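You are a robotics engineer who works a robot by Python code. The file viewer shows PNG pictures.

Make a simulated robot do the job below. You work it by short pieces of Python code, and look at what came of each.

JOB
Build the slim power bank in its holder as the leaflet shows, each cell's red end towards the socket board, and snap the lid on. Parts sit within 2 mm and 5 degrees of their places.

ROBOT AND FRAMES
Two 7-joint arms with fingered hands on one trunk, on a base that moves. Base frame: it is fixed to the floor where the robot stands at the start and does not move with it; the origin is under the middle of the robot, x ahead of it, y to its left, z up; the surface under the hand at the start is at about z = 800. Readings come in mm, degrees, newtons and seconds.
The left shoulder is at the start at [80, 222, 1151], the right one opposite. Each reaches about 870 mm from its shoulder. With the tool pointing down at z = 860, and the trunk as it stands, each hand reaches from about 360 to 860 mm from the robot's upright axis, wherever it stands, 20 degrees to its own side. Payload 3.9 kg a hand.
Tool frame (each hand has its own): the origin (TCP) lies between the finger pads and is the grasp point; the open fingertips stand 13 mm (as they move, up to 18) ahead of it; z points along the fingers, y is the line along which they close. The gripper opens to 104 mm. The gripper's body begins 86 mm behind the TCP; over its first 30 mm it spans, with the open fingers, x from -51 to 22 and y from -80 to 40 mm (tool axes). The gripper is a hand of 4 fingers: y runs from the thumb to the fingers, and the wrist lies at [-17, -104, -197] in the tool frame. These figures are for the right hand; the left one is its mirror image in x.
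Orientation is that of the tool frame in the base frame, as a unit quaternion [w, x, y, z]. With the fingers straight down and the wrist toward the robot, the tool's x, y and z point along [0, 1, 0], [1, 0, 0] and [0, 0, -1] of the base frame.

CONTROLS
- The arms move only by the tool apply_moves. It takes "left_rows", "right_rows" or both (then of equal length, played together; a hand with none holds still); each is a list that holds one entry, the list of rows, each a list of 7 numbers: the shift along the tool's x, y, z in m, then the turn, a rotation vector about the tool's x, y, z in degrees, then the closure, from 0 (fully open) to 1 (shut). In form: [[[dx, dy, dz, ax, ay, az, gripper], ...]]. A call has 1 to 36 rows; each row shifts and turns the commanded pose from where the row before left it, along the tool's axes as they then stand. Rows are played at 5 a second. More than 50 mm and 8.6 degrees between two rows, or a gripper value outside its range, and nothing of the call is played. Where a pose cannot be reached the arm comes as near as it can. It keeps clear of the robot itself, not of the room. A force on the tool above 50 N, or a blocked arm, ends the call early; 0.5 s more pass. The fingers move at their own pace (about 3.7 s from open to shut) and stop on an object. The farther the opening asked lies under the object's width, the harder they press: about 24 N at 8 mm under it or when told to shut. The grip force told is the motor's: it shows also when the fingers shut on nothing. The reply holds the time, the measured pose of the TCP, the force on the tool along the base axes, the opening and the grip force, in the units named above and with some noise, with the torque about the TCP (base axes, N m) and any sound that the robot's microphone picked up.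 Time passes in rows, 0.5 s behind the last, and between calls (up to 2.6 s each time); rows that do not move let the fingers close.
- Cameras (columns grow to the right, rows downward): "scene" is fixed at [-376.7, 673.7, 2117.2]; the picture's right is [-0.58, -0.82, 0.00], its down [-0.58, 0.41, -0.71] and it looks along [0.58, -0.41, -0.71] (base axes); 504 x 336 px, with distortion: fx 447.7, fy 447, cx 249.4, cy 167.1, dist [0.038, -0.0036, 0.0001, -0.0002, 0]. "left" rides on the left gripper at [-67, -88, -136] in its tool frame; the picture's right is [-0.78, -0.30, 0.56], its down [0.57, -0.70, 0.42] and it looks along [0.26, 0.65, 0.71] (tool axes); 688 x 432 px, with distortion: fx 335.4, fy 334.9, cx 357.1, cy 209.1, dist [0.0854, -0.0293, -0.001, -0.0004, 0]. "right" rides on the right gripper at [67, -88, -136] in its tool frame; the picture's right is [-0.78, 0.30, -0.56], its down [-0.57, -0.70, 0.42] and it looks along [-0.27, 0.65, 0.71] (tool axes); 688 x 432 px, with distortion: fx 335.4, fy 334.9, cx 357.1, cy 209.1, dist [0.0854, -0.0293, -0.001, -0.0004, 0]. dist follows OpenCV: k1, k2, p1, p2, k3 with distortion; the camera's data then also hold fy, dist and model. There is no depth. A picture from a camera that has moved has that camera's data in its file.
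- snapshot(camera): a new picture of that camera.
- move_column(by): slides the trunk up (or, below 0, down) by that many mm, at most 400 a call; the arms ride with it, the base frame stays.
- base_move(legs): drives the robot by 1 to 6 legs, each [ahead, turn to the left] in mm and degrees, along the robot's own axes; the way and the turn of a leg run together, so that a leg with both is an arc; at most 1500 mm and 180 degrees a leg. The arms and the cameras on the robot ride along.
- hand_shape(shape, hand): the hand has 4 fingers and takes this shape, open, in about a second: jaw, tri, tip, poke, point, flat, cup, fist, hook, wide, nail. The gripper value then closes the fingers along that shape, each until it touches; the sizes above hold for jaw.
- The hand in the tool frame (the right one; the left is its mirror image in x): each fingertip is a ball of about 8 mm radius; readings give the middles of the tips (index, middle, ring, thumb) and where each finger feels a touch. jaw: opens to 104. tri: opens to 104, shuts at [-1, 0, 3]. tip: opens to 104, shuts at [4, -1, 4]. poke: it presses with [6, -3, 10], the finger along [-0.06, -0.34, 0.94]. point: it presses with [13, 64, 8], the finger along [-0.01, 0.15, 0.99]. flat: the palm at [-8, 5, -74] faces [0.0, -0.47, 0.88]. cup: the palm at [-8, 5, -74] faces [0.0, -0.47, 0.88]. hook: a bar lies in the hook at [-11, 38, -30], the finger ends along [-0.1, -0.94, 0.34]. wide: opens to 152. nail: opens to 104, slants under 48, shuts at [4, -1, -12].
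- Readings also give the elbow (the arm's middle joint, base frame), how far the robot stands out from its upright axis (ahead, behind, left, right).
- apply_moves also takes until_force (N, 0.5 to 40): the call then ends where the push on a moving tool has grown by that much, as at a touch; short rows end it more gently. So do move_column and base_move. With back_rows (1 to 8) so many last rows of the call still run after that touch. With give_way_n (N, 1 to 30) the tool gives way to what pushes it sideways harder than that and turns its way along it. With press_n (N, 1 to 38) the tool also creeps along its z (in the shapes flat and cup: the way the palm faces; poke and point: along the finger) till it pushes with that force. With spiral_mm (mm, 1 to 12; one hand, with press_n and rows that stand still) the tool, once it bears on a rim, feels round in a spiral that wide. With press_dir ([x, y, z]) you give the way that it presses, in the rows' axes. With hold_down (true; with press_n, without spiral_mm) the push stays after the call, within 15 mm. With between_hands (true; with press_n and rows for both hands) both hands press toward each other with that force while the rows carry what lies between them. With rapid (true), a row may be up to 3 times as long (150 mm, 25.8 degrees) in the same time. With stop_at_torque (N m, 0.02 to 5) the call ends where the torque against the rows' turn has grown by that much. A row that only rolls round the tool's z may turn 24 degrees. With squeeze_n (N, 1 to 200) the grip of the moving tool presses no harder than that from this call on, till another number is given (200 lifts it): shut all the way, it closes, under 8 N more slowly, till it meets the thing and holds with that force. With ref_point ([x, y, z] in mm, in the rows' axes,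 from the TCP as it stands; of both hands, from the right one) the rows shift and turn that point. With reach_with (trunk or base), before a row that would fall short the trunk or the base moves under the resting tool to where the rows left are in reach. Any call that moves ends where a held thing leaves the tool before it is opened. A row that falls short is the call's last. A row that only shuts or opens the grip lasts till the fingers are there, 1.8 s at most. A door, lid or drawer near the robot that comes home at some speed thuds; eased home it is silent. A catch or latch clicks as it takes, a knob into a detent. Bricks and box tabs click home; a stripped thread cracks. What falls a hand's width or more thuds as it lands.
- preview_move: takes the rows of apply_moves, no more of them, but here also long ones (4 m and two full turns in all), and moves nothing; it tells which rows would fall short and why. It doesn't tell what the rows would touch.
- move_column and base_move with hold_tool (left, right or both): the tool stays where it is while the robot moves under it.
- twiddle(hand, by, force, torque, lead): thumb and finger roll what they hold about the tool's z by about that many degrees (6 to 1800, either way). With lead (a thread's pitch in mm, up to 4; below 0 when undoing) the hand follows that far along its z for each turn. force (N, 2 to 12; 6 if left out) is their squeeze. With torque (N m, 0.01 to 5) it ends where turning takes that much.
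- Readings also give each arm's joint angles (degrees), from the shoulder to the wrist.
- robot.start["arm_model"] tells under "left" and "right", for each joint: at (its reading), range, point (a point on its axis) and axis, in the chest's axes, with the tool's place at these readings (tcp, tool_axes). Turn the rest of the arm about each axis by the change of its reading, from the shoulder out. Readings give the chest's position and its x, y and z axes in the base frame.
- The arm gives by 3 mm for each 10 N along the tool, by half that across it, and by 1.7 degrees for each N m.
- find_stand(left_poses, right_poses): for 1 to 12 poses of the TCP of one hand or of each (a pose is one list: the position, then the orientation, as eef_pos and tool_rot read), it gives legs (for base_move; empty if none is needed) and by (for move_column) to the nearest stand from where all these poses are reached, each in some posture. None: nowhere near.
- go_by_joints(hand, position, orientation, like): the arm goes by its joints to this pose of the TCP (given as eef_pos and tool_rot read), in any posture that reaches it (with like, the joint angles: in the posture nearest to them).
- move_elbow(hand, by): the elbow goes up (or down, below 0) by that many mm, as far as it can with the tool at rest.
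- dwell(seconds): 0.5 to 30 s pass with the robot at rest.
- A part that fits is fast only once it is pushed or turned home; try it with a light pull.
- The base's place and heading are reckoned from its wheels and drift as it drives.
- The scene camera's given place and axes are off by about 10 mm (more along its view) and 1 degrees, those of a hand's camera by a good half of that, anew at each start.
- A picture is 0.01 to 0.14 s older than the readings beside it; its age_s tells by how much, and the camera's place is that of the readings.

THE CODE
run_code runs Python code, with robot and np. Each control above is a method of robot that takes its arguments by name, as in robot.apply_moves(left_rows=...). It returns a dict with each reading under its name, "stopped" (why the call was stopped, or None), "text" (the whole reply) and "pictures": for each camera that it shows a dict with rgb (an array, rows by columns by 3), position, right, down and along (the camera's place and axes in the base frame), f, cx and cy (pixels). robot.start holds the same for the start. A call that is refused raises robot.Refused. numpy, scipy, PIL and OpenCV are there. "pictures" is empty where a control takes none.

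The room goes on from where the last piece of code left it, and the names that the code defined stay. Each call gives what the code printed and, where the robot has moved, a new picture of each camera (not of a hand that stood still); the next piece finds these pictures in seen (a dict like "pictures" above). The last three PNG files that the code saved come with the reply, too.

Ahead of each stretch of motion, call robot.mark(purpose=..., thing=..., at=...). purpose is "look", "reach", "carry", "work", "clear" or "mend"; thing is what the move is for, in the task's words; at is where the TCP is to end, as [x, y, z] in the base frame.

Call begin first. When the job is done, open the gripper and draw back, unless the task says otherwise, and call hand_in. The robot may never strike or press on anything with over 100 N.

Request:
begin()

```text
The code runs in /workdir/runs/start0.
t: 0.0
left_eef_pos: [518.0, 206.7, 1034.4]
left_tool_rot: [-0.001, 0.707, 0.707, -0.001]
left_wrist_force: [0.2, -0.2, 0.5]
left_ft_torque: [0.02, 0.02, -0.04]
left_width: 103.5
left_gripper_force: 0.1
left_shape: jaw
left_fingertips: [[-12.6, 58.4, 2.6], [11.2, 59.6, 3.2], [34.3, 60.3, -0.1], [-0.2, -59.8, 0.7]]
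left_joint angles: [29.9, 32.4, -9.9, 132.6, 29.6, -115.0, 37.5]
left_elbow: [245.0, 353.6, 954.5]
right_eef_pos: [567.5, -210.0, 1092.9]
right_tool_rot: [0.001, 0.707, 0.707, 0.0]
right_wrist_force: [-0.2, -0.9, -0.6]
right_ft_torque: [0.0, -0.02, 0.0]
right_width: 103.8
right_gripper_force: 0.0
right_shape: jaw
right_fingertips: [[12.0, 58.9, 2.8], [-10.9, 59.6, 4.2], [-34.9, 58.5, -0.7], [0.3, -60.7, 0.8]]
right_joint angles: [43.9, 35.9, -9.5, 119.9, 36.8, -115.1, 37.3]
right_elbow: [297.4, -356.5, 1009.8]
trunk travel left (down, up): [-602.0, 338.0]
robot x, y, heading: [2.3, 1.3, 0.1]
stands out: [645.0, 235.0, 430.0, 433.0]
chest position: [0.1, -0.1, 1149.2]
chest axes: [[1.0, 0.0, -0.0002], [0.0, 1.0, 0.0], [0.0002, 0.0, 1.0]]
at 0 s; pictures: scene, right, left
```

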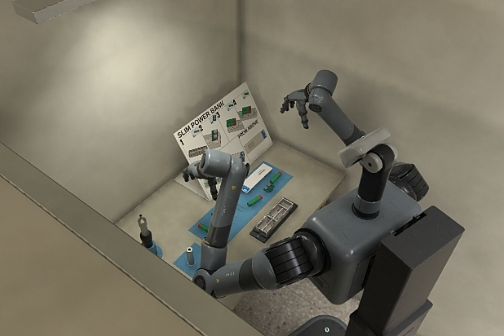

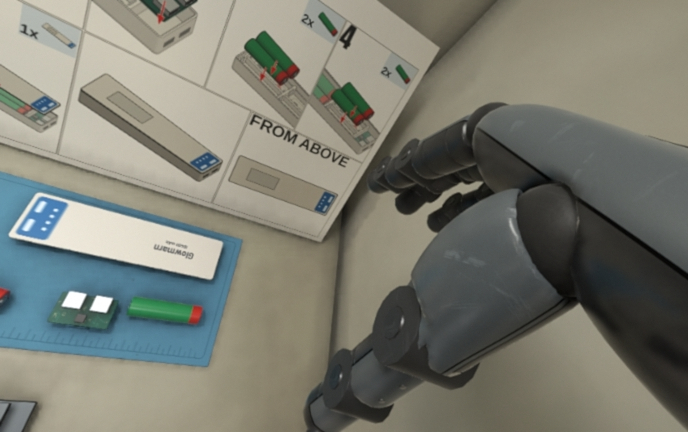

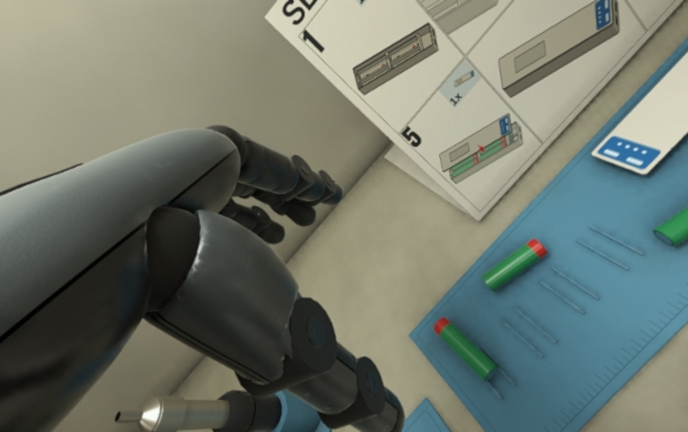

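```python
import cv2, numpy as np
from PIL import Image
S=robot.start
print(S.keys())
for k,p in S['pictures'].items():
    print(k,{a:(b if a!='rgb' else b.shape) for a,b in p.items()})
print(S['arm_model'])
def save(rgb,name,box=None,s=2):
    im=Image.fromarray(rgb)
    if box: im=im.crop(box)
    im=im.resize((int(im.width*s),int(im.height*s)),Image.LANCZOS); im.save(name)
P0=S['pictures']
save(P0['scene']['rgb'],'a.png',(120,70,330,290),5)
save(P0['right']['rgb'],'b.png',(0,0,460,432),2.6)
save(P0['left']['rgb'],'c.png',(250,0,688,432),2.6)
```

```text
dict_keys(['stopped', 'text', 't', 'left_eef_pos', 'left_tool_rot', 'left_wrist_force', 'left_ft_torque', 'left_width', 'left_gripper_force', 'left_shape', 'left_fingertips', 'left_joint angles', 'left_elbow', 'right_eef_pos', 'right_tool_rot', 'right_wrist_force', 'right_ft_torque', 'right_width', 'right_gripper_force', 'right_shape', 'right_fingertips', 'right_joint angles', 'right_elbow', 'trunk travel left (down, up)', 'robot x, y, heading', 'stands out', 'chest position', 'chest axes', 'pictures', 'arm_model'])
scene {'position': array([-376.7,  673.7, 2117.2]), 'right': array([-0.5774, -0.8165,  0.    ]), 'down': array([-0.5775,  0.4084, -0.7069]), 'along': array([ 0.5771, -0.4082, -0.7073]), 'f': 447.7, 'cx': 249.4, 'cy': 167.1, 'fy': 447.0, 'dist': array([ 0.038 , -0.0036,  0.0001, -0.0002,  0.    ]), 'model': 'radial', 'age_s': 0.095, 'rgb': (336, 504, 3)}
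right {'position': array([ 480.1, -146. , 1229.6]), 'right': array([ 0.2962, -0.7765,  0.5561]), 'down': array([-0.7018, -0.5719, -0.4246]), 'along': array([ 0.6479, -0.2645, -0.7144]), 'f': 335.4, 'cx': 357.1, 'cy': 209.1, 'fy': 334.9, 'dist': array([ 0.0854, -0.0293, -0.001 , -0.0004,  0.    ]), 'model': 'radial', 'age_s': 0.087, 'rgb': (432, 688, 3)}
left {'position': array([ 427.6,  137.9, 1168.9]), 'right': array([-0.2962, -0.7759, -0.5571]), 'down': array([-0.7007,  0.5729, -0.4254]), 'along': array([ 0.6492,  0.2643, -0.7132]), 'f': 335.4, 'cx': 357.1, 'cy': 209.1, 'fy': 334.9, 'dist': array([ 0.0854, -0.0293, -0.001 , -0.0004,  0.    ]), 'model': 'radial', 'age_s': 0.087, 'rgb': (432, 688, 3)}
{'left': {'at': [29.9, 32.35, -9.92, 132.56, 29.6, -115.0, 37.49], 'range': [[-66.0, 170.0], [-23.0, 147.0], [-147.0, 147.0], [2.0, 144.0], [-164.0, 164.0], [-115.0, 115.0], [-172.0, 172.0]], 'point': [[69.8, 153.5, 0.1], [80.0, 222.2, 2.7], [121.8, 265.4, -59.9], [245.3, 357.3, -194.7], [308.4, 302.1, -118.8], [412.5, 223.1, 82.3], [445.6, 223.1, 38.4]], 'axis': [[0.0001, -0.9553, -0.2955], [0.8668, -0.1473, 0.4764], [-0.4813, -0.4971, 0.7219], [-0.0208, -0.8169, -0.5764], [-0.3198, 0.5517, -0.7703], [-0.4861, -0.7934, -0.3664], [-0.6019, 0.0, 0.7986]], 'slides': [False, False, False, False, False, False, False], 'tcp': [516.9, 206.3, -114.2], 'tool_axes': [[0.0001, 1.0, 0.0001], [1.0, -0.0001, 0.0001], [0.0001, 0.0001, -1.0]]}, 'right': {'at': [43.94, 35.95, -9.45, 119.87, 36.84, -115.15, 37.25], 'range': [[-66.0, 170.0], [-23.0, 147.0], [-147.0, 147.0], [2.0, 144.0], [-164.0, 164.0], [-115.0, 115.0], [-172.0, 172.0]], 'point': [[69.8, -153.5, 0.1], [84.0, -221.4, 5.6], [141.1, -265.5, -42.7], [296.3, -358.3, -138.2], [359.3, -306.7, -59.8], [463.3, -228.7, 141.7], [496.4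, -228.8, 97.8]], 'axis': [[-0.0001, -0.9553, 0.2955], [-0.7199, -0.2051, -0.6631], [0.6572, -0.5087, -0.5562], [-0.102, -0.7911, 0.6031], [0.3204, 0.5478, 0.7728], [0.4832, -0.7962, 0.3641], [0.6014, -0.0004, -0.7989]], 'slides': [False, False, False, False, False, False, False], 'tcp': [567.7, -212.0, -54.9], 'tool_axes': [[0.0006, 1.0, -0.0001], [1.0, -0.0006, -0.0005], [-0.0005, -0.0001, -1.0]]}}
at 0 s; pictures: a.png, b.png, c.png
```

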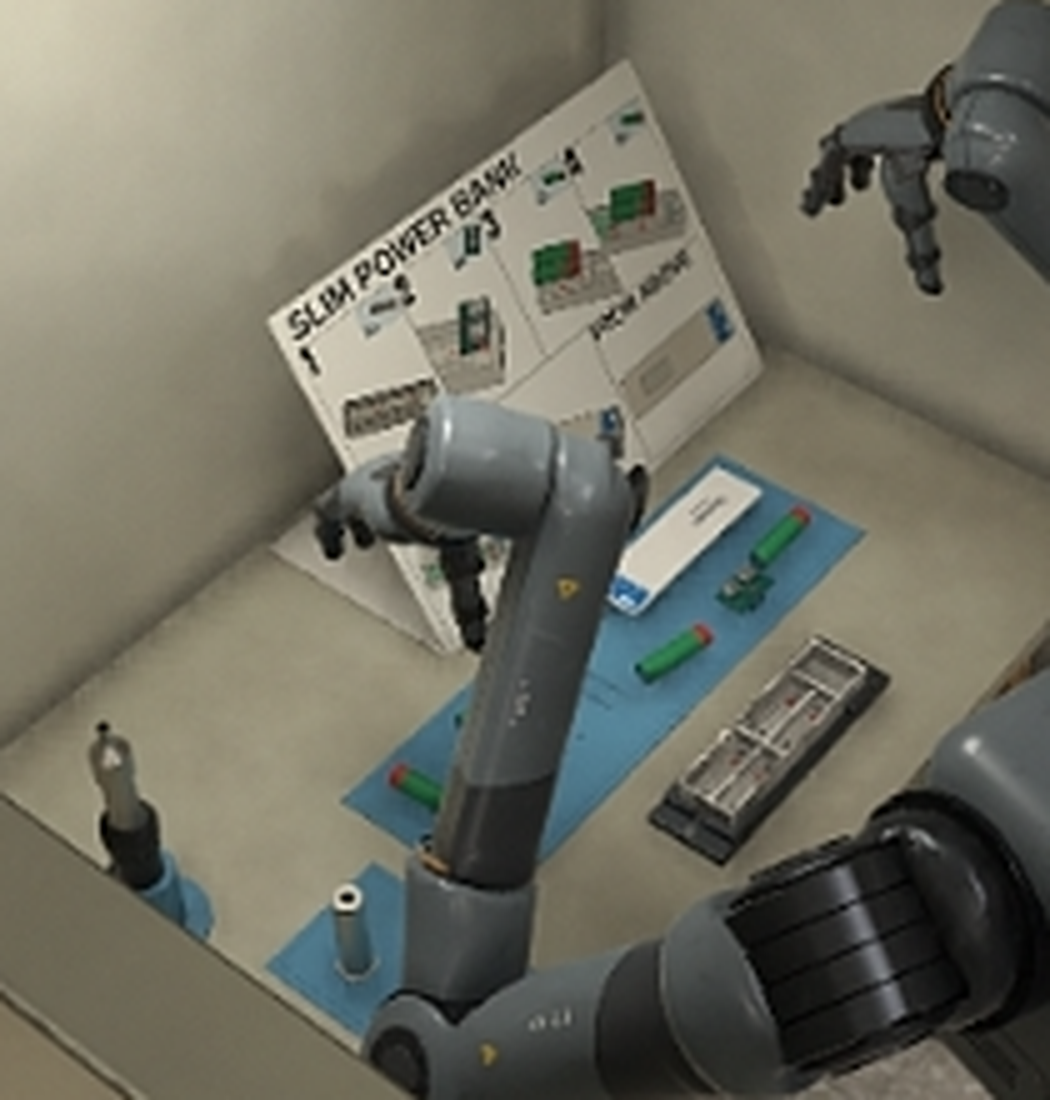

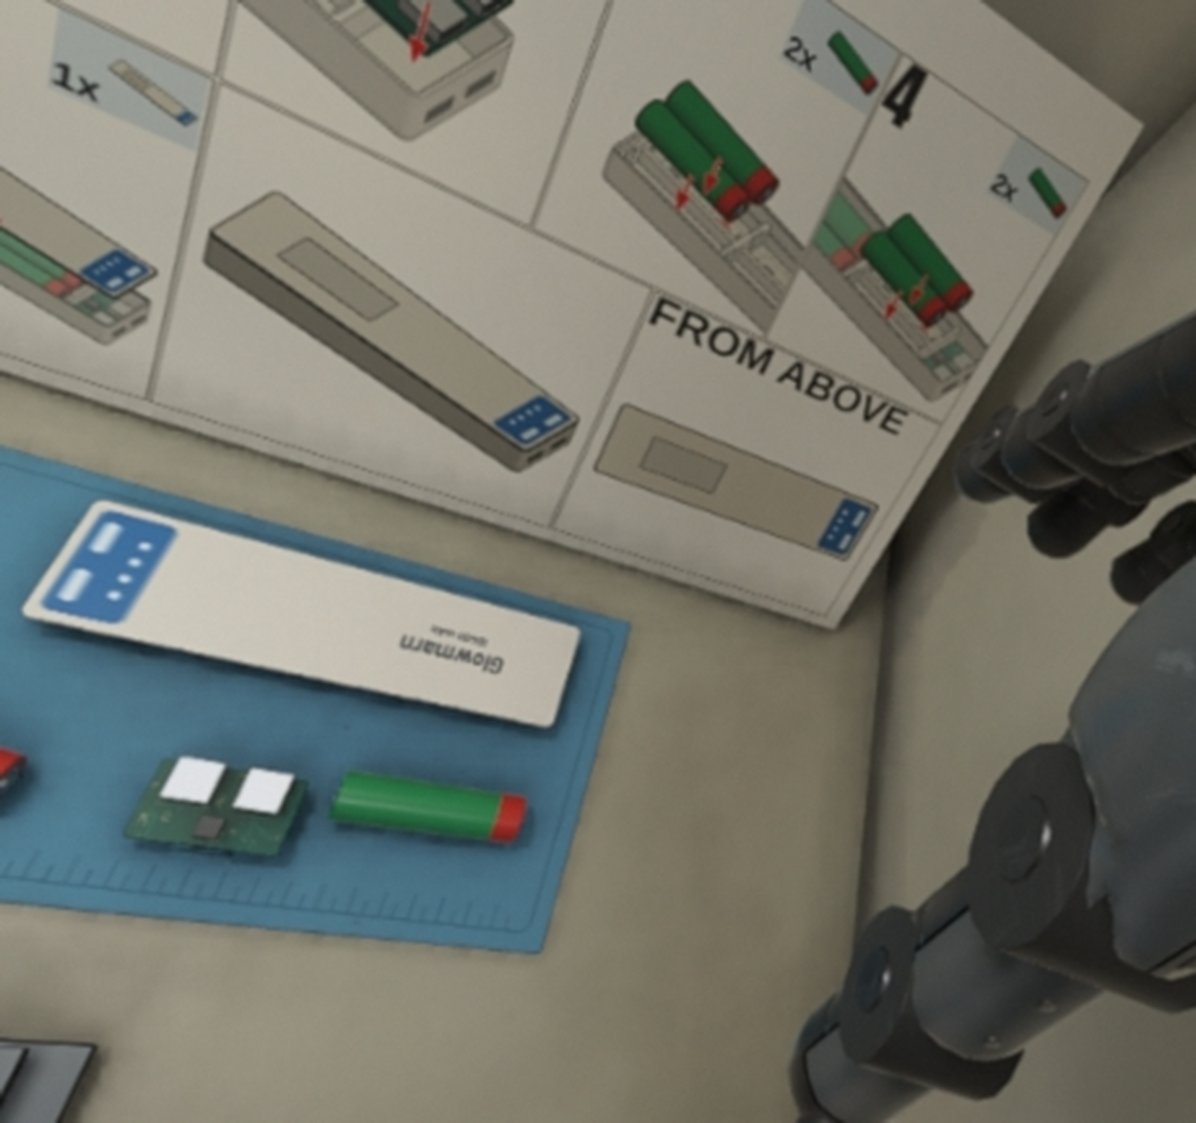

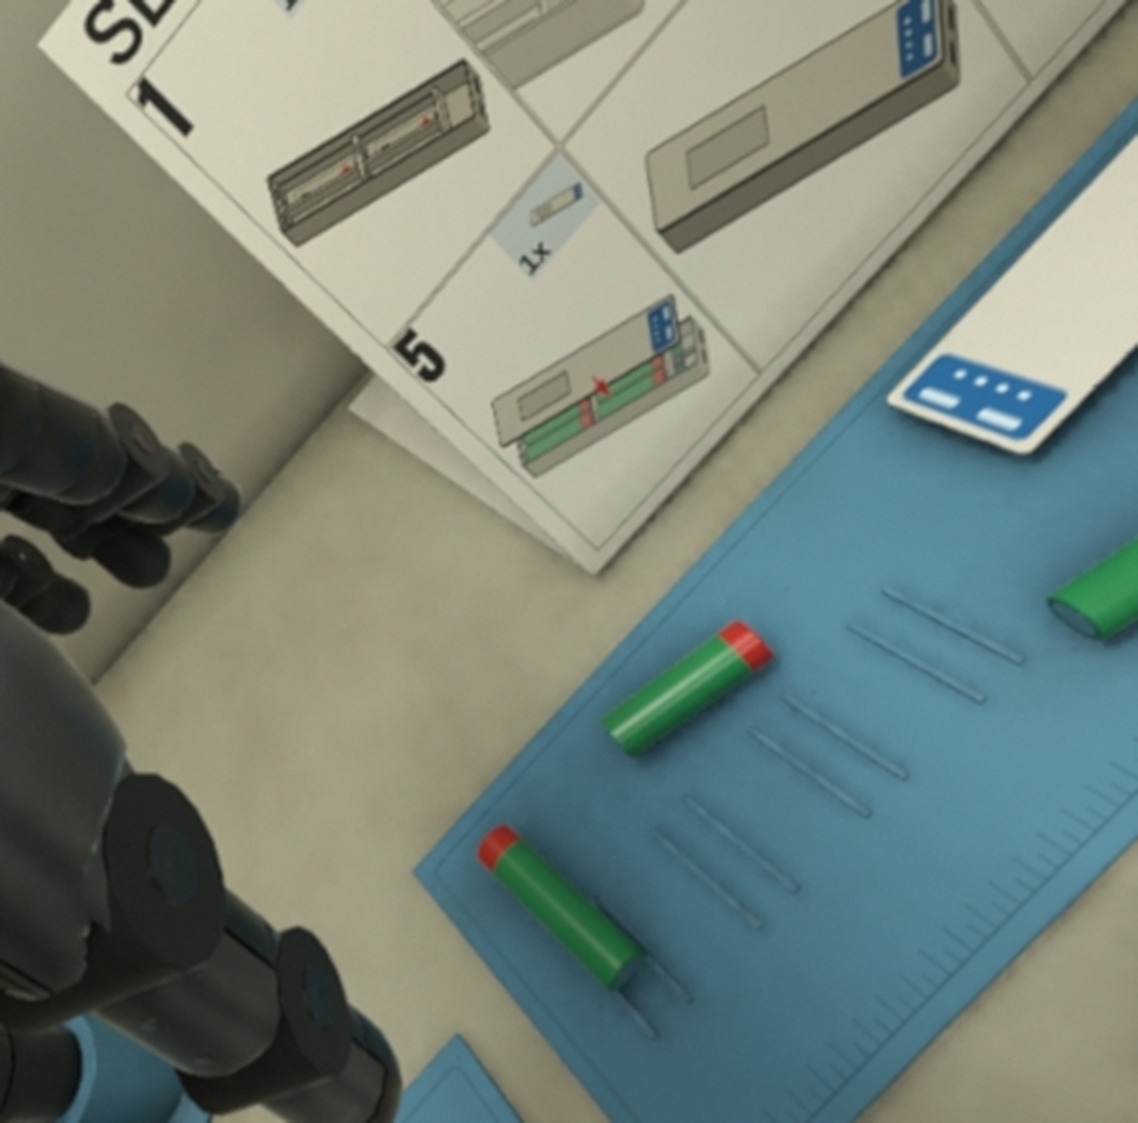

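```python
from scipy.spatial.transform import Rotation as Rot, Slerp
from PIL import ImageDraw
def Kof(p): return np.array([[p['f'],0,p['cx']],[0,p['fy'],p['cy']],[0,0,1.]])
def Rof(p):
    R=np.array([p['right'],p['down'],p['along']],float)
    u,s,v=np.linalg.svd(R); return u@v
def proj(p,X):
    X=np.atleast_2d(np.array(X,float)); c=(X-p['position'])@Rof(p).T
    x=c[:,0]/c[:,2]; y=c[:,1]/c[:,2]; k1,k2,p1,p2,k3=p['dist']
    r2=x*x+y*y; d=1+k1*r2+k2*r2**2+k3*r2**3
    xd=x*d+2*p1*x*y+p2*(r2+2*x*x); yd=y*d+p1*(r2+2*y*y)+2*p2*x*y
    o=np.stack([p['f']*xd+p['cx'],p['fy']*yd+p['cy']],1)
    o[(c[:,2]<=0)|(r2>3)]=-1e4
    return o
def ray(p,uv):
    n=cv2.undistortPointsIter(np.array(uv,float).reshape(-1,1,2),Kof(p),np.array(p['dist'],float),None,None,(3,50,1e-9)).reshape(-1,2)
    d=np.c_[n,np.ones(len(n))]@Rof(p); return d/np.linalg.norm(d,axis=1,keepdims=True)
def unp(p,uv,z):
    d=ray(p,uv); t=(z-p['position'][2])/d[:,2]; return p['position']+d*t[:,None]
def ortho(p,xr,yr,z,s=2,grid=20,name=None):
    # image: up=+x, left=+y
    xs=np.arange(xr[1],xr[0],-1/s); ys=np.arange(yr[1],yr[0],-1/s)
    Y,X=np.meshgrid(ys,xs)
    uv=proj(p,np.stack([X.ravel(),Y.ravel(),np.full(X.size,z)],1)).astype(np.float32).reshape(X.shape+(2,))
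    im=cv2.remap(p['rgb'],uv[...,0],uv[...,1],cv2.INTER_CUBIC)
    im=Image.fromarray(np.clip(im,0,255).astype(np.uint8)); d=ImageDraw.Draw(im,'RGBA')
    if grid:
        for x in range(int(np.ceil(xr[0]/grid)*grid),int(xr[1]),grid):
            r=(xr[1]-x)*s; d.line([(0,r),(im.width,r)],fill=(255,255,0,55)); d.text((2,r-10),str(x),fill=(255,255,0,255))
        for y in range(int(np.ceil(yr[0]/grid)*grid),int(yr[1]),grid):
            c=(yr[1]-y)*s; d.line([(c,0),(c,im.height)],fill=(255,255,0,55)); d.text((c+2,2),str(y),fill=(255,255,0,255))
    if name: im.save(name)
    return im
def avg(cam,n=6):
    ps=[robot.snapshot(camera=cam)['pictures'][cam] for i in range(n)]
    p=dict(ps[-1]); p['rgb']=np.clip(np.mean([q['rgb'].astype(float) for q in ps],0)+.5,0,255).astype(np.uint8)
    for k in ['position','right','down','along']: p[k]=np.mean([q[k] for q in ps],0)
    return p
r=robot.snapshot(camera='scene'); print(r['text'])
A0={c:avg(c,8) for c in ['scene','left','right']}
for c in A0: print(c,A0[c]['position'])
ortho(A0['scene'],(330,800),(-220,420),805,2,50,'a.png')
ortho(A0['right'],(400,800),(-220,200),805,3,20,'b.png')
ortho(A0['left'],(400,800),(-50,420),805,2.6,20,'c.png')
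print(robot.snapshot(camera='scene')['text'])
```

```text
taken
scene [-376.7  673.7 2117.2]
left [ 427.6  137.9 1168.9]
right [ 480.1 -146.  1229.6]
taken
at 0 s; pictures: a.png, b.png, c.png
```

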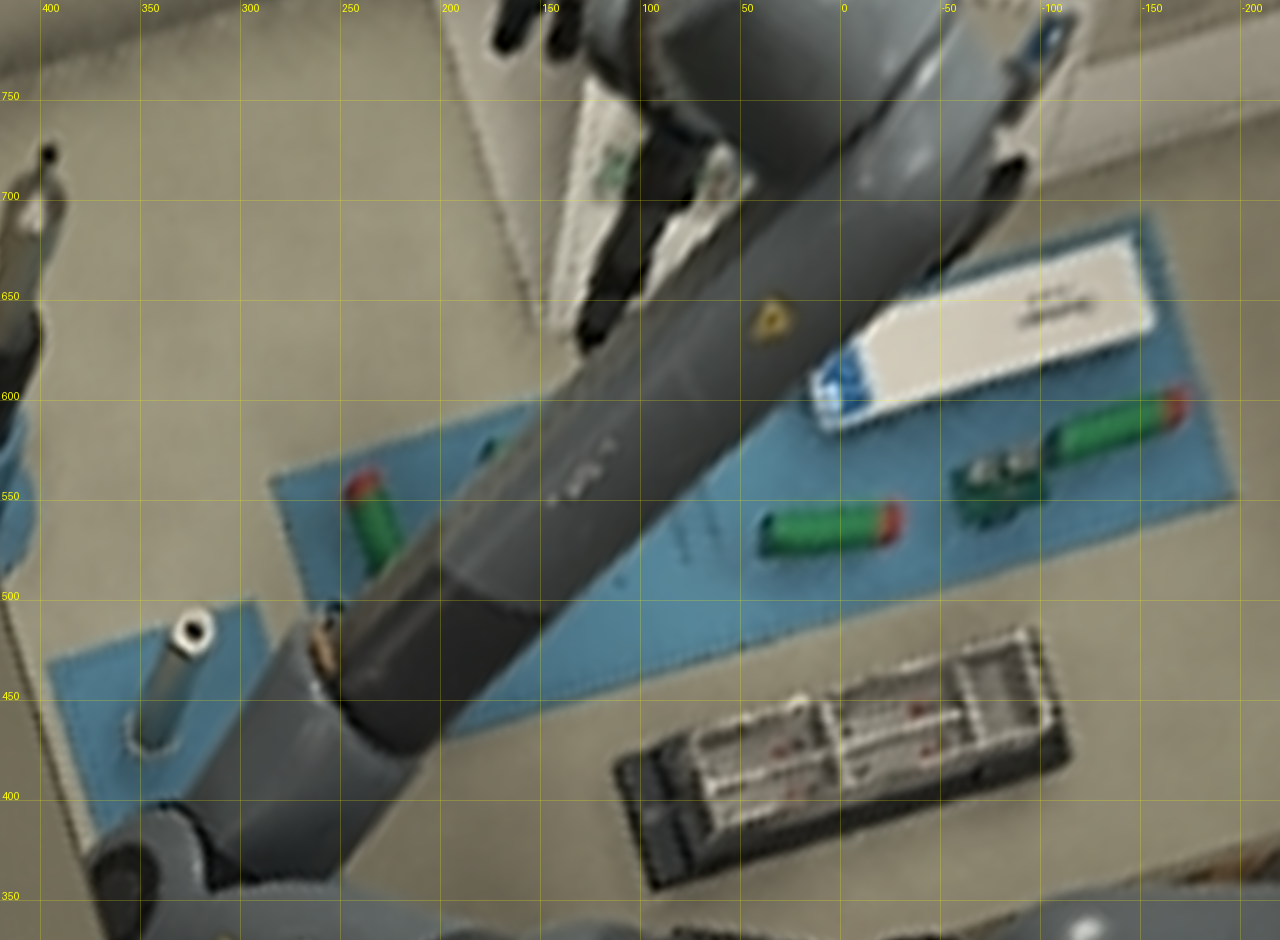

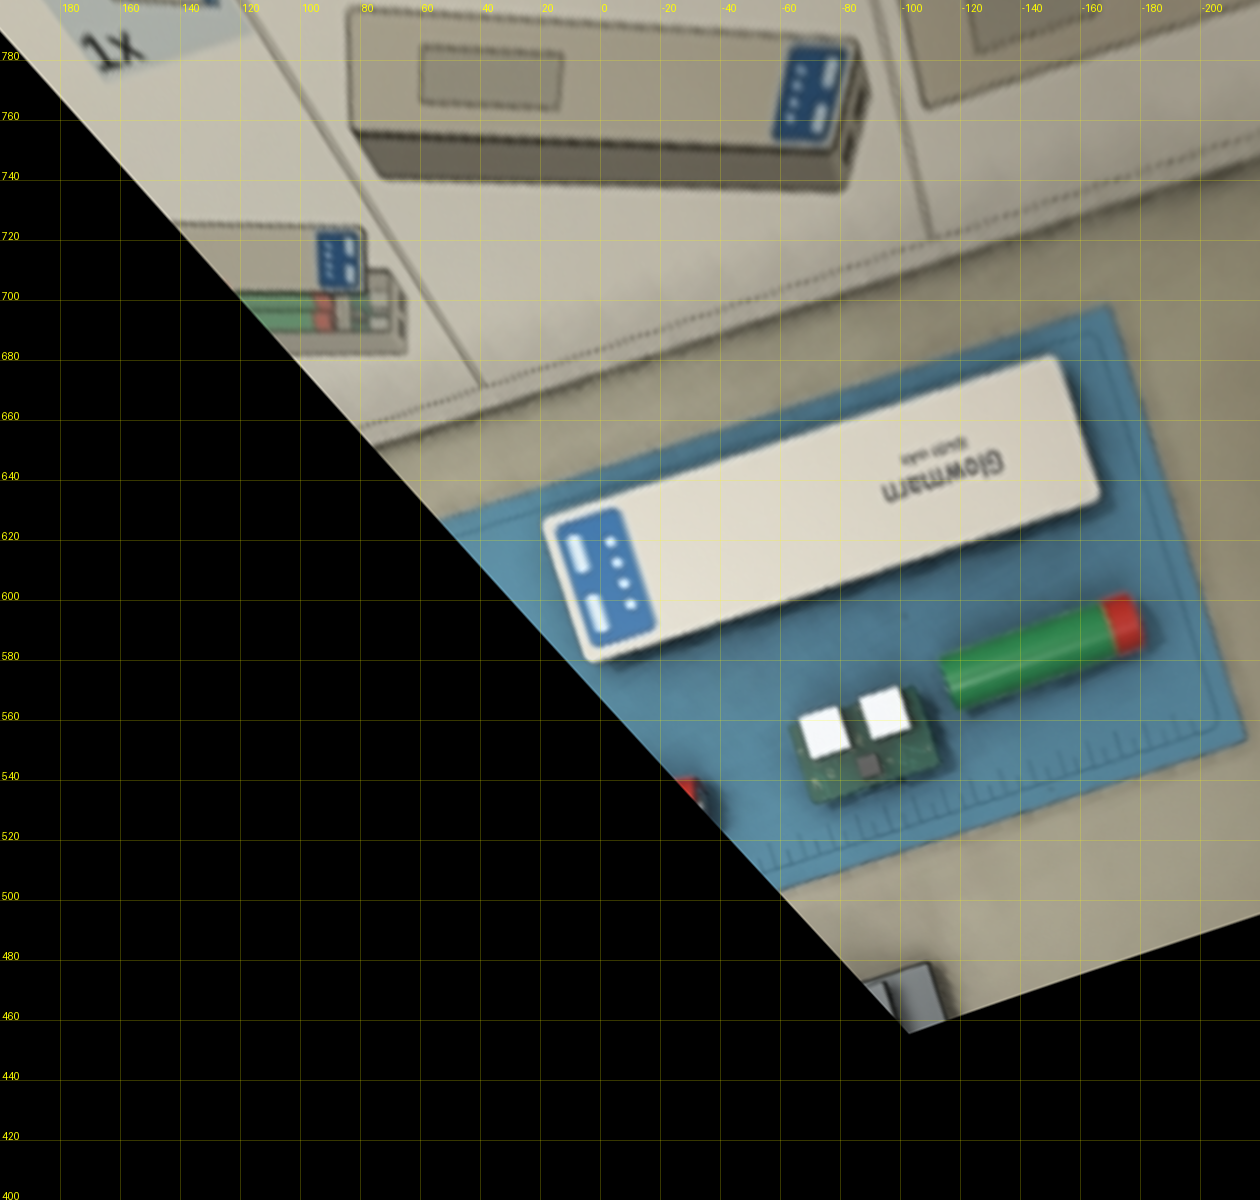

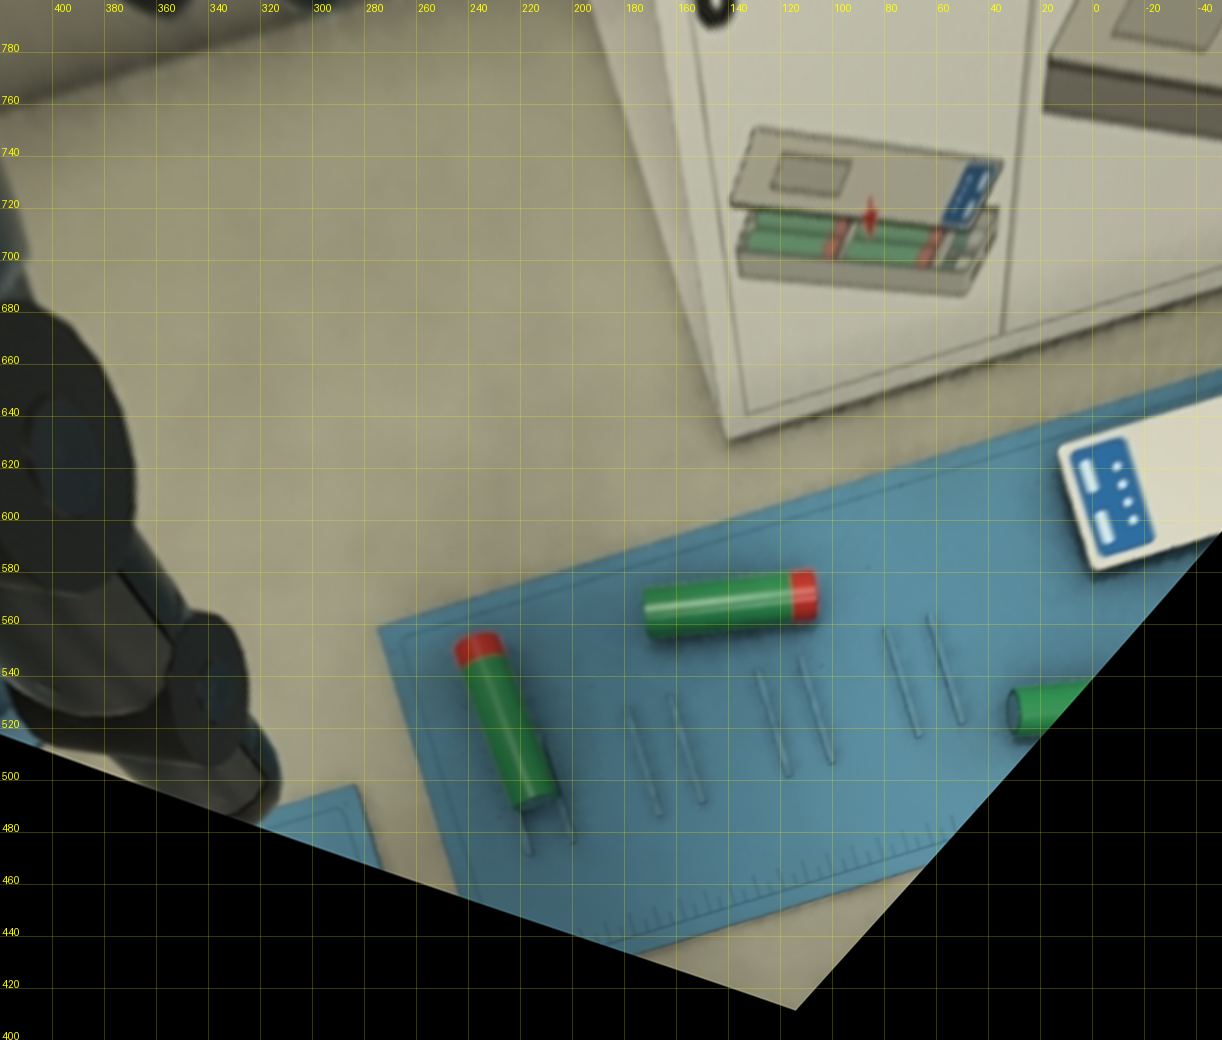

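```python
from scipy.optimize import least_squares
AM=S['arm_model']
def fk(hand,q,chest=np.array([0.1,-0.1,1149.2]),full=False):
    m=AM[hand]; R=np.eye(3); t=np.zeros(3); pts=[]
    for i in range(7):
        a=np.array(m['axis'][i]); a/=np.linalg.norm(a); p=np.array(m['point'][i])
        pts.append(R@p+t+chest)
        Ri=cv2.Rodrigues(a*np.radians(q[i]-m['at'][i]))[0]
        t=R@(p-Ri@p)+t; R=R@Ri
    P=R@np.array(m['tcp'])+t+chest; T=R@np.array(m['tool_axes']).T
    return (P,T,pts) if full else (P,T)
RD=np.array([[0,1,0],[1,0,0],[0,0,-1.]]).T
def Rz(a): return Rot.from_euler('z',a,degrees=True).as_matrix()
def Rx(a): return Rot.from_euler('x',a,degrees=True).as_matrix()
def Ry(a): return Rot.from_euler('y',a,degrees=True).as_matrix()
def Rd(yaw,tx=0,ty=0): return Rz(yaw)@RD@Rx(tx)@Ry(ty)
def ik(hand,P,R,q0,chest=np.array([0.1,-0.1,1149.2]),w=0.01):
    rg=np.array(AM[hand]['range']); q0=np.clip(q0,rg[:,0]+.01,rg[:,1]-.01)
    def f(q):
        p,T=fk(hand,q,chest); return np.r_[p-P,300*cv2.Rodrigues(T@R.T)[0].ravel(),w*(q-q0)]
    s=least_squares(f,q0,bounds=(rg[:,0],rg[:,1]),max_nfev=60)
    return s.x,np.linalg.norm(s.fun[:6])
for hand in ['right','left']:
  for P in ([420,0,850],[630,-72,815]):
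    q=np.array(S[hand+'_joint angles']); q,e=ik(hand,np.array(P),Rd(17),q); qq=q
    print(hand,P)
    for sg in (1,-1):
        q=qq
        for y in range(0,211,15):
            q,e=ik(hand,np.array(P),Rd(17+sg*y),q)
            if y%30==0: print('  ',17+sg*y,np.round(q),round(e,1),np.round(fk(hand,q,full=True)[2][3]))
            if e>20: break
save(A0['scene']['rgb'],'a.png',(170,80,280,190),9)
save(A0['scene']['rgb'],'b.png',(240,160,305,250),12)
save(A0['right']['rgb'],'c.png',(30,260,220,350),6)
```

```text
right [420, 0, 850]
   17 [ 16.  25. -54. 132.   0. -93.  48.] 0.0 [ 170. -316.  892.]
   47 [ 18.  34. -48. 134.  26. -79.  23.] 0.0 [ 184. -362.  919.]
   77 [ 28.  43. -46. 130.  57. -70.  -6.] 0.0 [ 226. -393.  968.]
   107 [ 41.  45. -49. 121.  85. -73. -38.] 0.0 [ 272. -387. 1008.]
   137 [ 56.  42. -58. 109. 104. -81. -67.] 0.0 [ 321. -358. 1054.]
   167 [ 69.  36. -69.  99. 113. -92. -93.] 0.0 [ 356. -312. 1093.]
   197 [  76.   29.  -76.   94.  113. -102. -116.] 0.0 [ 372. -268. 1115.]
   227 [  82.   25.  -83.   96.  108. -108. -138.] 0.0 [ 379. -238. 1135.]
   17 [ 16.  25. -54. 132.   0. -93.  48.] 0.0 [ 170. -316.  892.]
   -13 [   8.    5.  -54.  121.  -27. -106.   59.] 0.0 [ 129. -220.  864.]
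   -43 [   2.  -15.  -49.  106.  -50. -112.   72.] 0.0 [  98. -127.  877.]
   -73 [  -1.  -23.  -44.   97.  -59. -115.   93.] 34.2 [ 87. -91. 891.]
right [630, -72, 815]
   17 [ 36.  32. -45.  97.  26. -68.  39.] 0.0 [ 267. -339.  962.]
   47 [ 41.  38. -45.  94.  54. -59.   2.] 0.0 [ 282. -359.  992.]
   77 [ 52.  39. -49.  81.  85. -63. -39.] 0.0 [ 315. -349. 1032.]
   107 [ 64.  31. -55.  58. 104. -78. -77.] 0.0 [ 354. -296. 1069.]
   137 [  75.   10.  -46.   21.   91. -100. -115.] 7.1 [ 370. -179. 1097.]
   167 [  78.    7.  -57.   21.   91. -108. -138.] 27.9 [ 367. -159. 1101.]
   17 [ 36.  32. -45.  97.  26. -68.  39.] 0.0 [ 267. -339.  962.]
   -13 [ 35.  21. -44.  92.   7. -84.  64.] 0.0 [ 267. -287.  938.]
   -43 [ 36.   5. -36.  78. -11. -99.  82.] 0.0 [ 267. -207.  929.]
   -73 [  44.  -10.  -21.   57.  -25. -108.  101.] 0.0 [ 279. -132.  959.]
   -103 [  64.  -18.    3.   27.  -31. -110.  128.] 0.0 [ 315.  -87. 1036.]
   -133 [  82.   -1.  -88.   21.   90. -109.  169.] 14.2 [ 354. -115. 1099.]
left [420, 0, 850]
   17 [  19.   14.  -60.  122.  -15. -112.   76.] 0.0 [184. 261. 883.]
   47 [   4.  -15.  -49.  104.  -49. -115.   76.] 0.0 [107. 127. 877.]
   77 [  -2.  -23.  -43.   97.  -59. -115.   97.] 43.5 [ 85.  91. 891.]
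   17 [  19.   14.  -60.  122.  -15. -112.   76.] 0.0 [184. 261. 883.]
   -13 [ 16.  23. -55. 131.  -2. -95.  51.] 0.0 [171. 311. 890.]
   -43 [ 18.  33. -49. 134.  22. -81.  26.] 0.0 [181. 356. 914.]
   -73 [ 27.  43. -46. 131.  53. -71.  -1.] 0.0 [220. 391. 961.]
   -103 [ 40.  46. -49. 122.  82. -71. -33.] 0.0 [ 268.  392. 1008.]
   -133 [ 54.  43. -57. 110. 102. -79. -63.] 0.0 [ 315.  363. 1049.]
   -163 [ 68.  38. -69. 100. 114. -89. -90.] 0.0 [ 354.  319. 1095.]
   -193 [  78.   31.  -78.   94.  116.  -98. -114.] 0.0 [ 373.  271. 1126.]
left [630, -72, 815]
   17 [ 48.   2. -52.  70.   3. -87.  77.] 0.0 [301. 176. 966.]
   47 [ 53. -15. -38.  47. -11. -97.  96.] 0.0 [289.  94. 991.]
   77 [  88.  -17. -108.   21.   88.  -93.  133.] 6.0 [ 314.   45. 1097.]
   17 [ 48.   2. -52.  70.   3. -87.  77.] 0.0 [301. 176. 966.]
   -13 [ 43.   8. -48.  79.  11. -73.  46.] 0.0 [291. 213. 951.]
   -43 [ 45.  14. -46.  81.  35. -64.  13.] 0.0 [303. 240. 965.]
   -73 [ 54.  16. -46.  71.  65. -63. -26.] 0.0 [ 332.  242. 1003.]
   -103 [ 68.   9. -46.  44.  87. -75. -68.] 0.0 [ 358.  185. 1058.]
   -133 [  78.   -1.  -46.   21.   91.  -89. -102.] 29.5 [ 357.  122. 1100.]
at 0 s; pictures: a.png, b.png, c.png
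```

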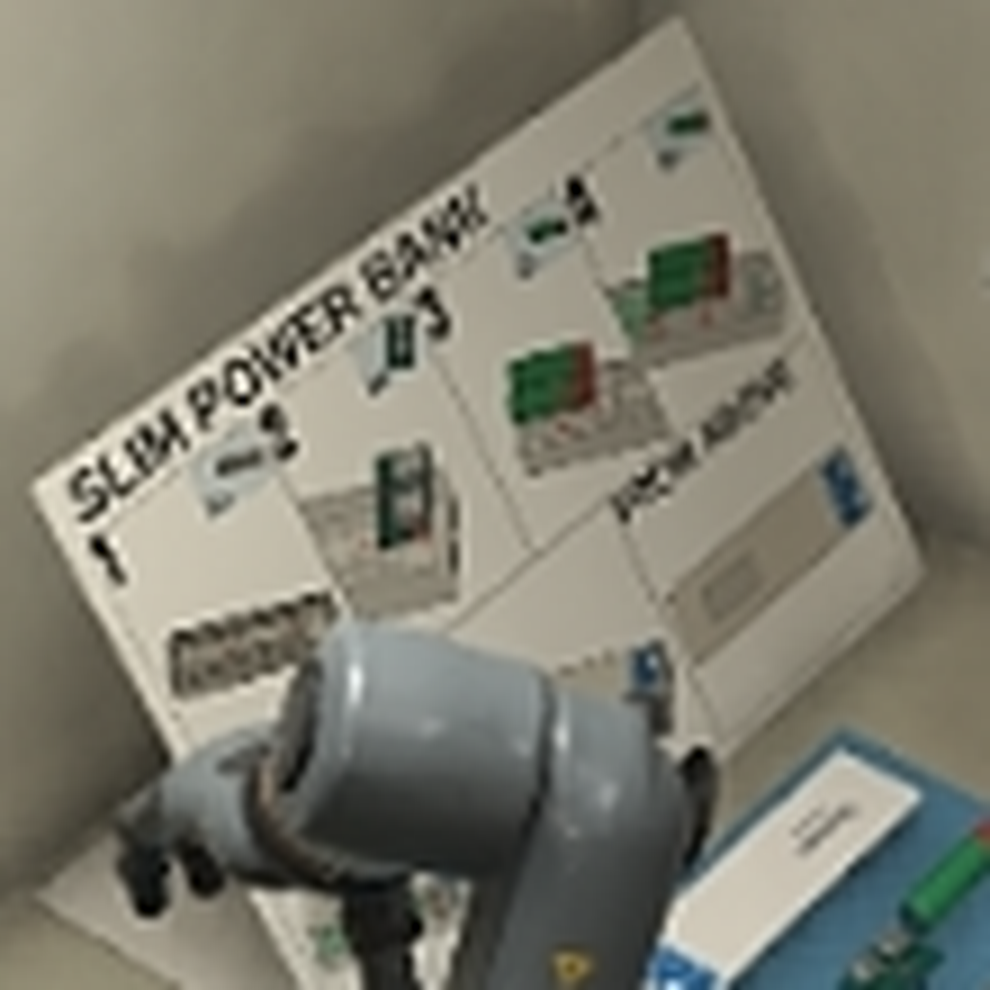

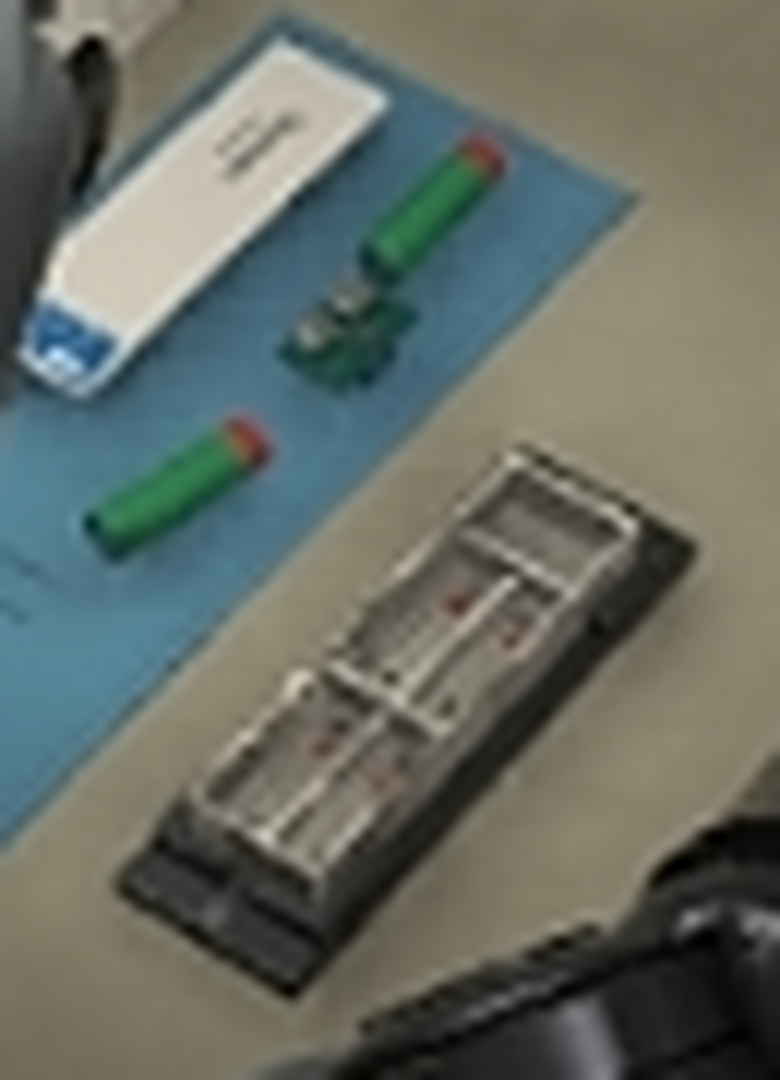

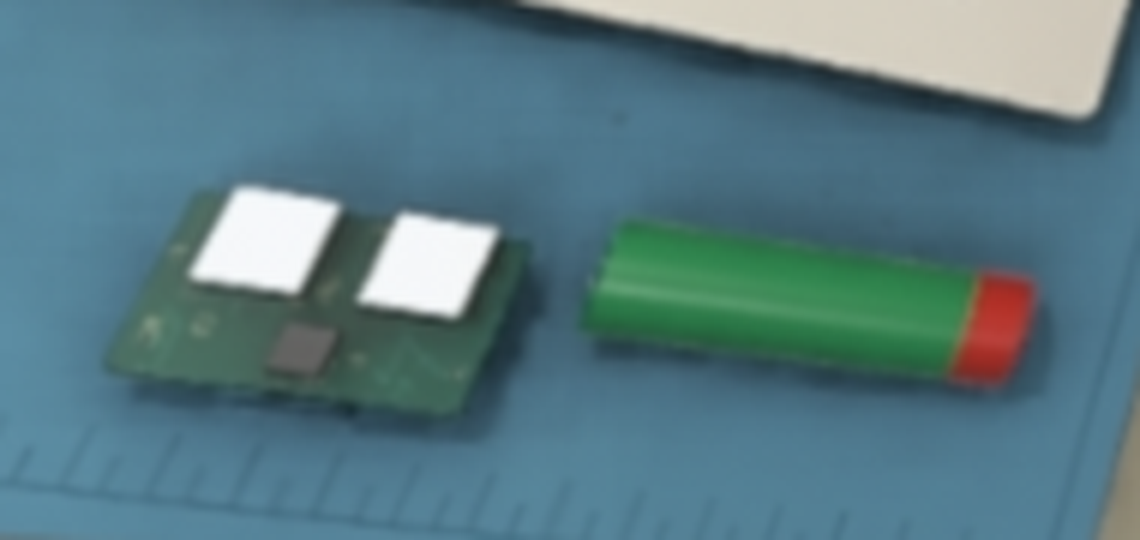

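```python
sc=A0['scene']
for n,uv in dict(corner=(273,139),rightwall=(330,167),rightfront=(346,175),backwall=(120,219),backleft=(112,224),front1=(318,209),front2=(297,285),front3=(245,303),tool=(153,255),post=(191,264)).items(): print(n,unp(sc,[uv],800).round())
last=dict(S)
def q2R(q): return Rot.from_quat([q[1],q[2],q[3],q[0]]).as_matrix()
def R2q(R):
    q=Rot.from_matrix(R).as_quat(); return [q[3],q[0],q[1],q[2]]
def pose(h,r=None):
    r=r or last; return np.array(r[h+'_eef_pos'],float),q2R(r[h+'_tool_rot'])
def ypr(R):
    return Rot.from_matrix(R@RD.T).as_euler('ZYX',degrees=True)
CMD={h:pose(h) for h in ('left','right')}
G={'left':0.,'right':0.}
def path(P0,a0,wps,n=None,vmax=32,wmax=7.0,blend=0.5):
    # wps: list of (P,(yaw,tx,ty),g); smooth path with rounded corners
    pts=np.array([np.r_[P0,a0]]+[np.r_[w[0],w[1],w[2]] for w in wps],float)
    d=np.diff(pts,axis=0); L=np.maximum(np.maximum(np.linalg.norm(d[:,:3],axis=1)/vmax,np.linalg.norm(d[:,3:6],axis=1)/wmax),np.abs(d[:,6])/0.06)
    L=np.maximum(L,[w[3] if len(w)>3 else 0.5 for w in wps])
    s=np.r_[0,np.cumsum(L)]; k=20; N=int(np.ceil(s[-1]))
    tt=np.linspace(0,s[-1],N*k+1); X=np.stack([np.interp(tt,s,pts[:,i]) for i in range(7)],1)
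    w=2 if N>2 else 1
    X=np.r_[np.repeat(X[:1],w*k,0),X,np.repeat(X[-1:],w*k,0)]
    ker=np.ones(w*k+1)/(w*k+1); Y=np.stack([np.convolve(X[:,i],ker,'valid') for i in range(7)],1)
    return Y[::k][1:]
ANG={'left':np.zeros(3),'right':np.zeros(3)}
def mkrows(h,Y):
    P,R=CMD[h]; rows=[]
    for y in Y:
        Rn=Rd(*y[3:6]); rows.append([*(R.T@(y[:3]-P)/1000),*Rot.from_matrix(R.T@Rn).as_rotvec(degrees=True),float(np.clip(y[6],0,1))]); P,R=y[:3],Rn
    return [[float(v) for v in r] for r in rows]
def plan(h,wps,**k):
    return path(CMD[h][0],np.r_[ANG[h],G[h]],wps,**k)
def rep(r,hs):
    print('t',r['t'],'stopped',r['stopped'])
    for h in hs:
        P,R=pose(h,r); print(h,P.round(1),'ypr',ypr(R).round(2),'F',r[h+'_wrist_force'],'T',r[h+'_ft_torque'],'w',r[h+'_width'],'gf',r[h+'_gripper_force'],'\n  tips',r[h+'_fingertips'],'q',r[h+'_joint angles'],'elb',r[h+'_elbow'])
    ex={k:v for k,v in r.items() if k not in S}
    if ex: print(ex)
Y=plan('right',[((495,-135,905),(85,0,0),0)])
print(len(Y))
print(robot.preview_move(right_rows=[mkrows('right',Y)])['text'])
```

```text
corner [[ 782. -274.  800.]]
rightwall [[ 505. -360.  800.]]
rightfront [[ 433. -382.  800.]]
backwall [[753. 464. 800.]]
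backleft [[748. 497. 800.]]
front1 [[ 364. -169.  800.]]
front2 [[160. 102. 800.]]
front3 [[206. 278. 800.]]
tool [[539. 436. 800.]]
post [[431. 347. 800.]]
15
every row is in reach
right fingertips at the last pose, as now bent (base frame): [[488.0, -77.0, 903.0], [511.0, -78.0, 902.0], [535.0, -81.0, 905.0], [490.0, -196.0, 904.0]]
at 0 s; pictures: scene
```

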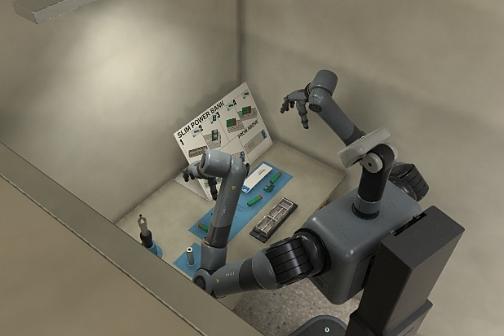

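```python
U=np.array([np.cos(np.radians(17)),np.sin(np.radians(17)),0]); V=np.array([-U[1],U[0],0])
for uv in [(342,215),(330,360),(470,22)]:
    X=unp(A0['right'],[uv],800)[0]; print(X.round(),X@V)
Y=plan('left',[((440,62,912),(-10,0,0),0)])
print(len(Y))
print(robot.preview_move(left_rows=[mkrows('left',Y)])['text'])
for P,y in [((405,55,835),17),((440,-70,835),-73),((420,0,835),-163),((630,-72,812),17),((582,-147,812),17)]:
    print(P,y,robot.preview_move(left_rows=[mkrows('left',np.array([np.r_[np.array(P)+[0,0,40],y/2,0,0,0],np.r_[P,y,0,0,0]]))])['text'].split('\n')[0])
```

```text
[ 838. -284.  800.] -516.4176086634623
[ 622. -353.  800.] -519.546099889095
[2078. -442.  800.] -1030.1667454888666
9
every row is in reach
left fingertips at the last pose, as now bent (base frame): [[496.0, 40.0, 909.0], [501.0, 62.0, 908.0], [505.0, 86.0, 912.0], [380.0, 72.0, 911.0]]
(405, 55, 835) 17 every row is in reach
(440, -70, 835) -73 every row is in reach
(420, 0, 835) -163 every row is in reach
(630, -72, 812) 17 every row is in reach
(582, -147, 812) 17 every row is in reach
at 0 s; pictures: scene
```

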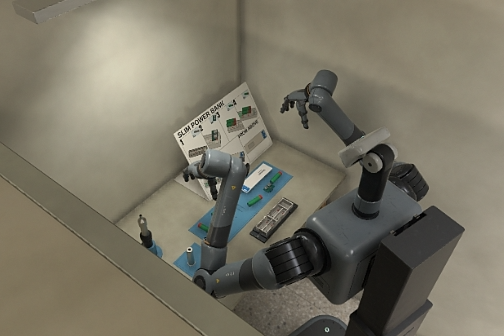

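```python
VIEWS=[]
def go(h,wps,vmax=32,wmax=7.0,quiet=False,**kw):
    global last
    Y=plan(h,wps,vmax=vmax,wmax=wmax)
    return play(h,Y,quiet=quiet,**kw)
def sync(h):
    P,R=pose(h); CMD[h]=(P,R)
def play(h,Y,quiet=False,**kw):
    global last
    for i in range(0,len(Y),36):
        Yi=Y[i:i+36]
        r=robot.apply_moves(**{h+'_rows':[mkrows(h,Yi)]},**kw); last=r
        CMD[h]=(Yi[-1,:3].copy(),Rd(*Yi[-1,3:6])); ANG[h]=Yi[-1,3:6].copy(); G[h]=float(np.clip(Yi[-1,6],0,1))
        if r['stopped']: break
    if not quiet: rep(r,[h])
    return r
def look(name,h='left',n=6):
    p=avg(h,n); p['tool']=pose(h); p['tips']=np.array(last[h+'_fingertips']); p['name']=name; p['cmd']=CMD[h]; VIEWS.append(p); return p
p=A0['left']; p['tool']=pose('left'); p['tips']=np.array(S['left_fingertips']); p['name']='start'; p['cmd']=CMD['left']; VIEWS.append(p)
robot.mark(purpose='look',thing='shell in its holder, on the way to the socket board',at=[440,62,912])
r=go('left',[((440,62,912),(-10,0,0),0)])
print(r['text'])
v1=look('v1')
save(v1['rgb'],'a.png',(300,100,688,432),3.2)
ortho(v1,(340,520),(-130,130),822,5,20,'b.png')
```

```text
t 2.2 stopped None
left [438.5  61.5 911.2] ypr [-9.82  0.09  0.07] F [0.1, -0.2, 0.1] T [-0.01, -0.01, -0.01] w 103.5 gf 0.1 
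  tips [[-12.6, 58.4, 2.6], [11.2, 59.6, 3.2], [34.3, 60.3, -0.1], [-0.2, -59.8, 0.7]] q [19.2, 29.9, -43.6, 139.3, 9.3, -102.6, 50.2] elb [191.3, 341.1, 911.1]
{"left joints allow a turn about the tool's z of": [260.0, -20.0]}
t: 2.2
left_eef_pos: [438.5, 61.5, 911.2]
left_tool_rot: [-0.001, 0.765, 0.644, 0.0]
left_wrist_force: [0.1, -0.2, 0.1]
left_ft_torque: [-0.01, -0.01, -0.01]
left_width: 103.5
left_gripper_force: 0.1
left_shape: jaw
left_fingertips: [[-12.6, 58.4, 2.6], [11.2, 59.6, 3.2], [34.3, 60.3, -0.1], [-0.2, -59.8, 0.7]]
left_joint angles: [19.2, 29.9, -43.6, 139.3, 9.3, -102.6, 50.2]
left_elbow: [191.3, 341.1, 911.1]
right_eef_pos: [567.6, -209.9, 1092.8]
right_tool_rot: [0.0, 0.707, 0.707, -0.001]
right_wrist_force: [-0.4, -0.5, 0.3]
right_ft_torque: [-0.01, -0.03, -0.01]
right_width: 103.8
right_gripper_force: 0.1
right_shape: jaw
right_fingertips: [[12.0, 58.9, 2.8], [-10.9, 59.6, 4.2], [-34.9, 58.5, -0.7], [0.3, -60.7, 0.8]]
right_joint angles: [43.9, 35.9, -9.5, 119.9, 36.8, -115.1, 37.2]
right_elbow: [296.6, -355.7, 1012.8]
left joints allow a turn about the tool's z of: [260.0, -20.0]
trunk travel left (down, up): [-602.0, 338.0]
robot x, y, heading: [2.3, 1.3, 0.1]
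stands out: [646.0, 235.0, 417.0, 433.0]
chest position: [-0.3, 0.9, 1149.1]
chest axes: [[1.0, 0.0, -0.0001], [0.0, 1.0, -0.0001], [0.0001, 0.0001, 1.0]]
at 2 s; pictures: scene, left, a.png, b.png
```

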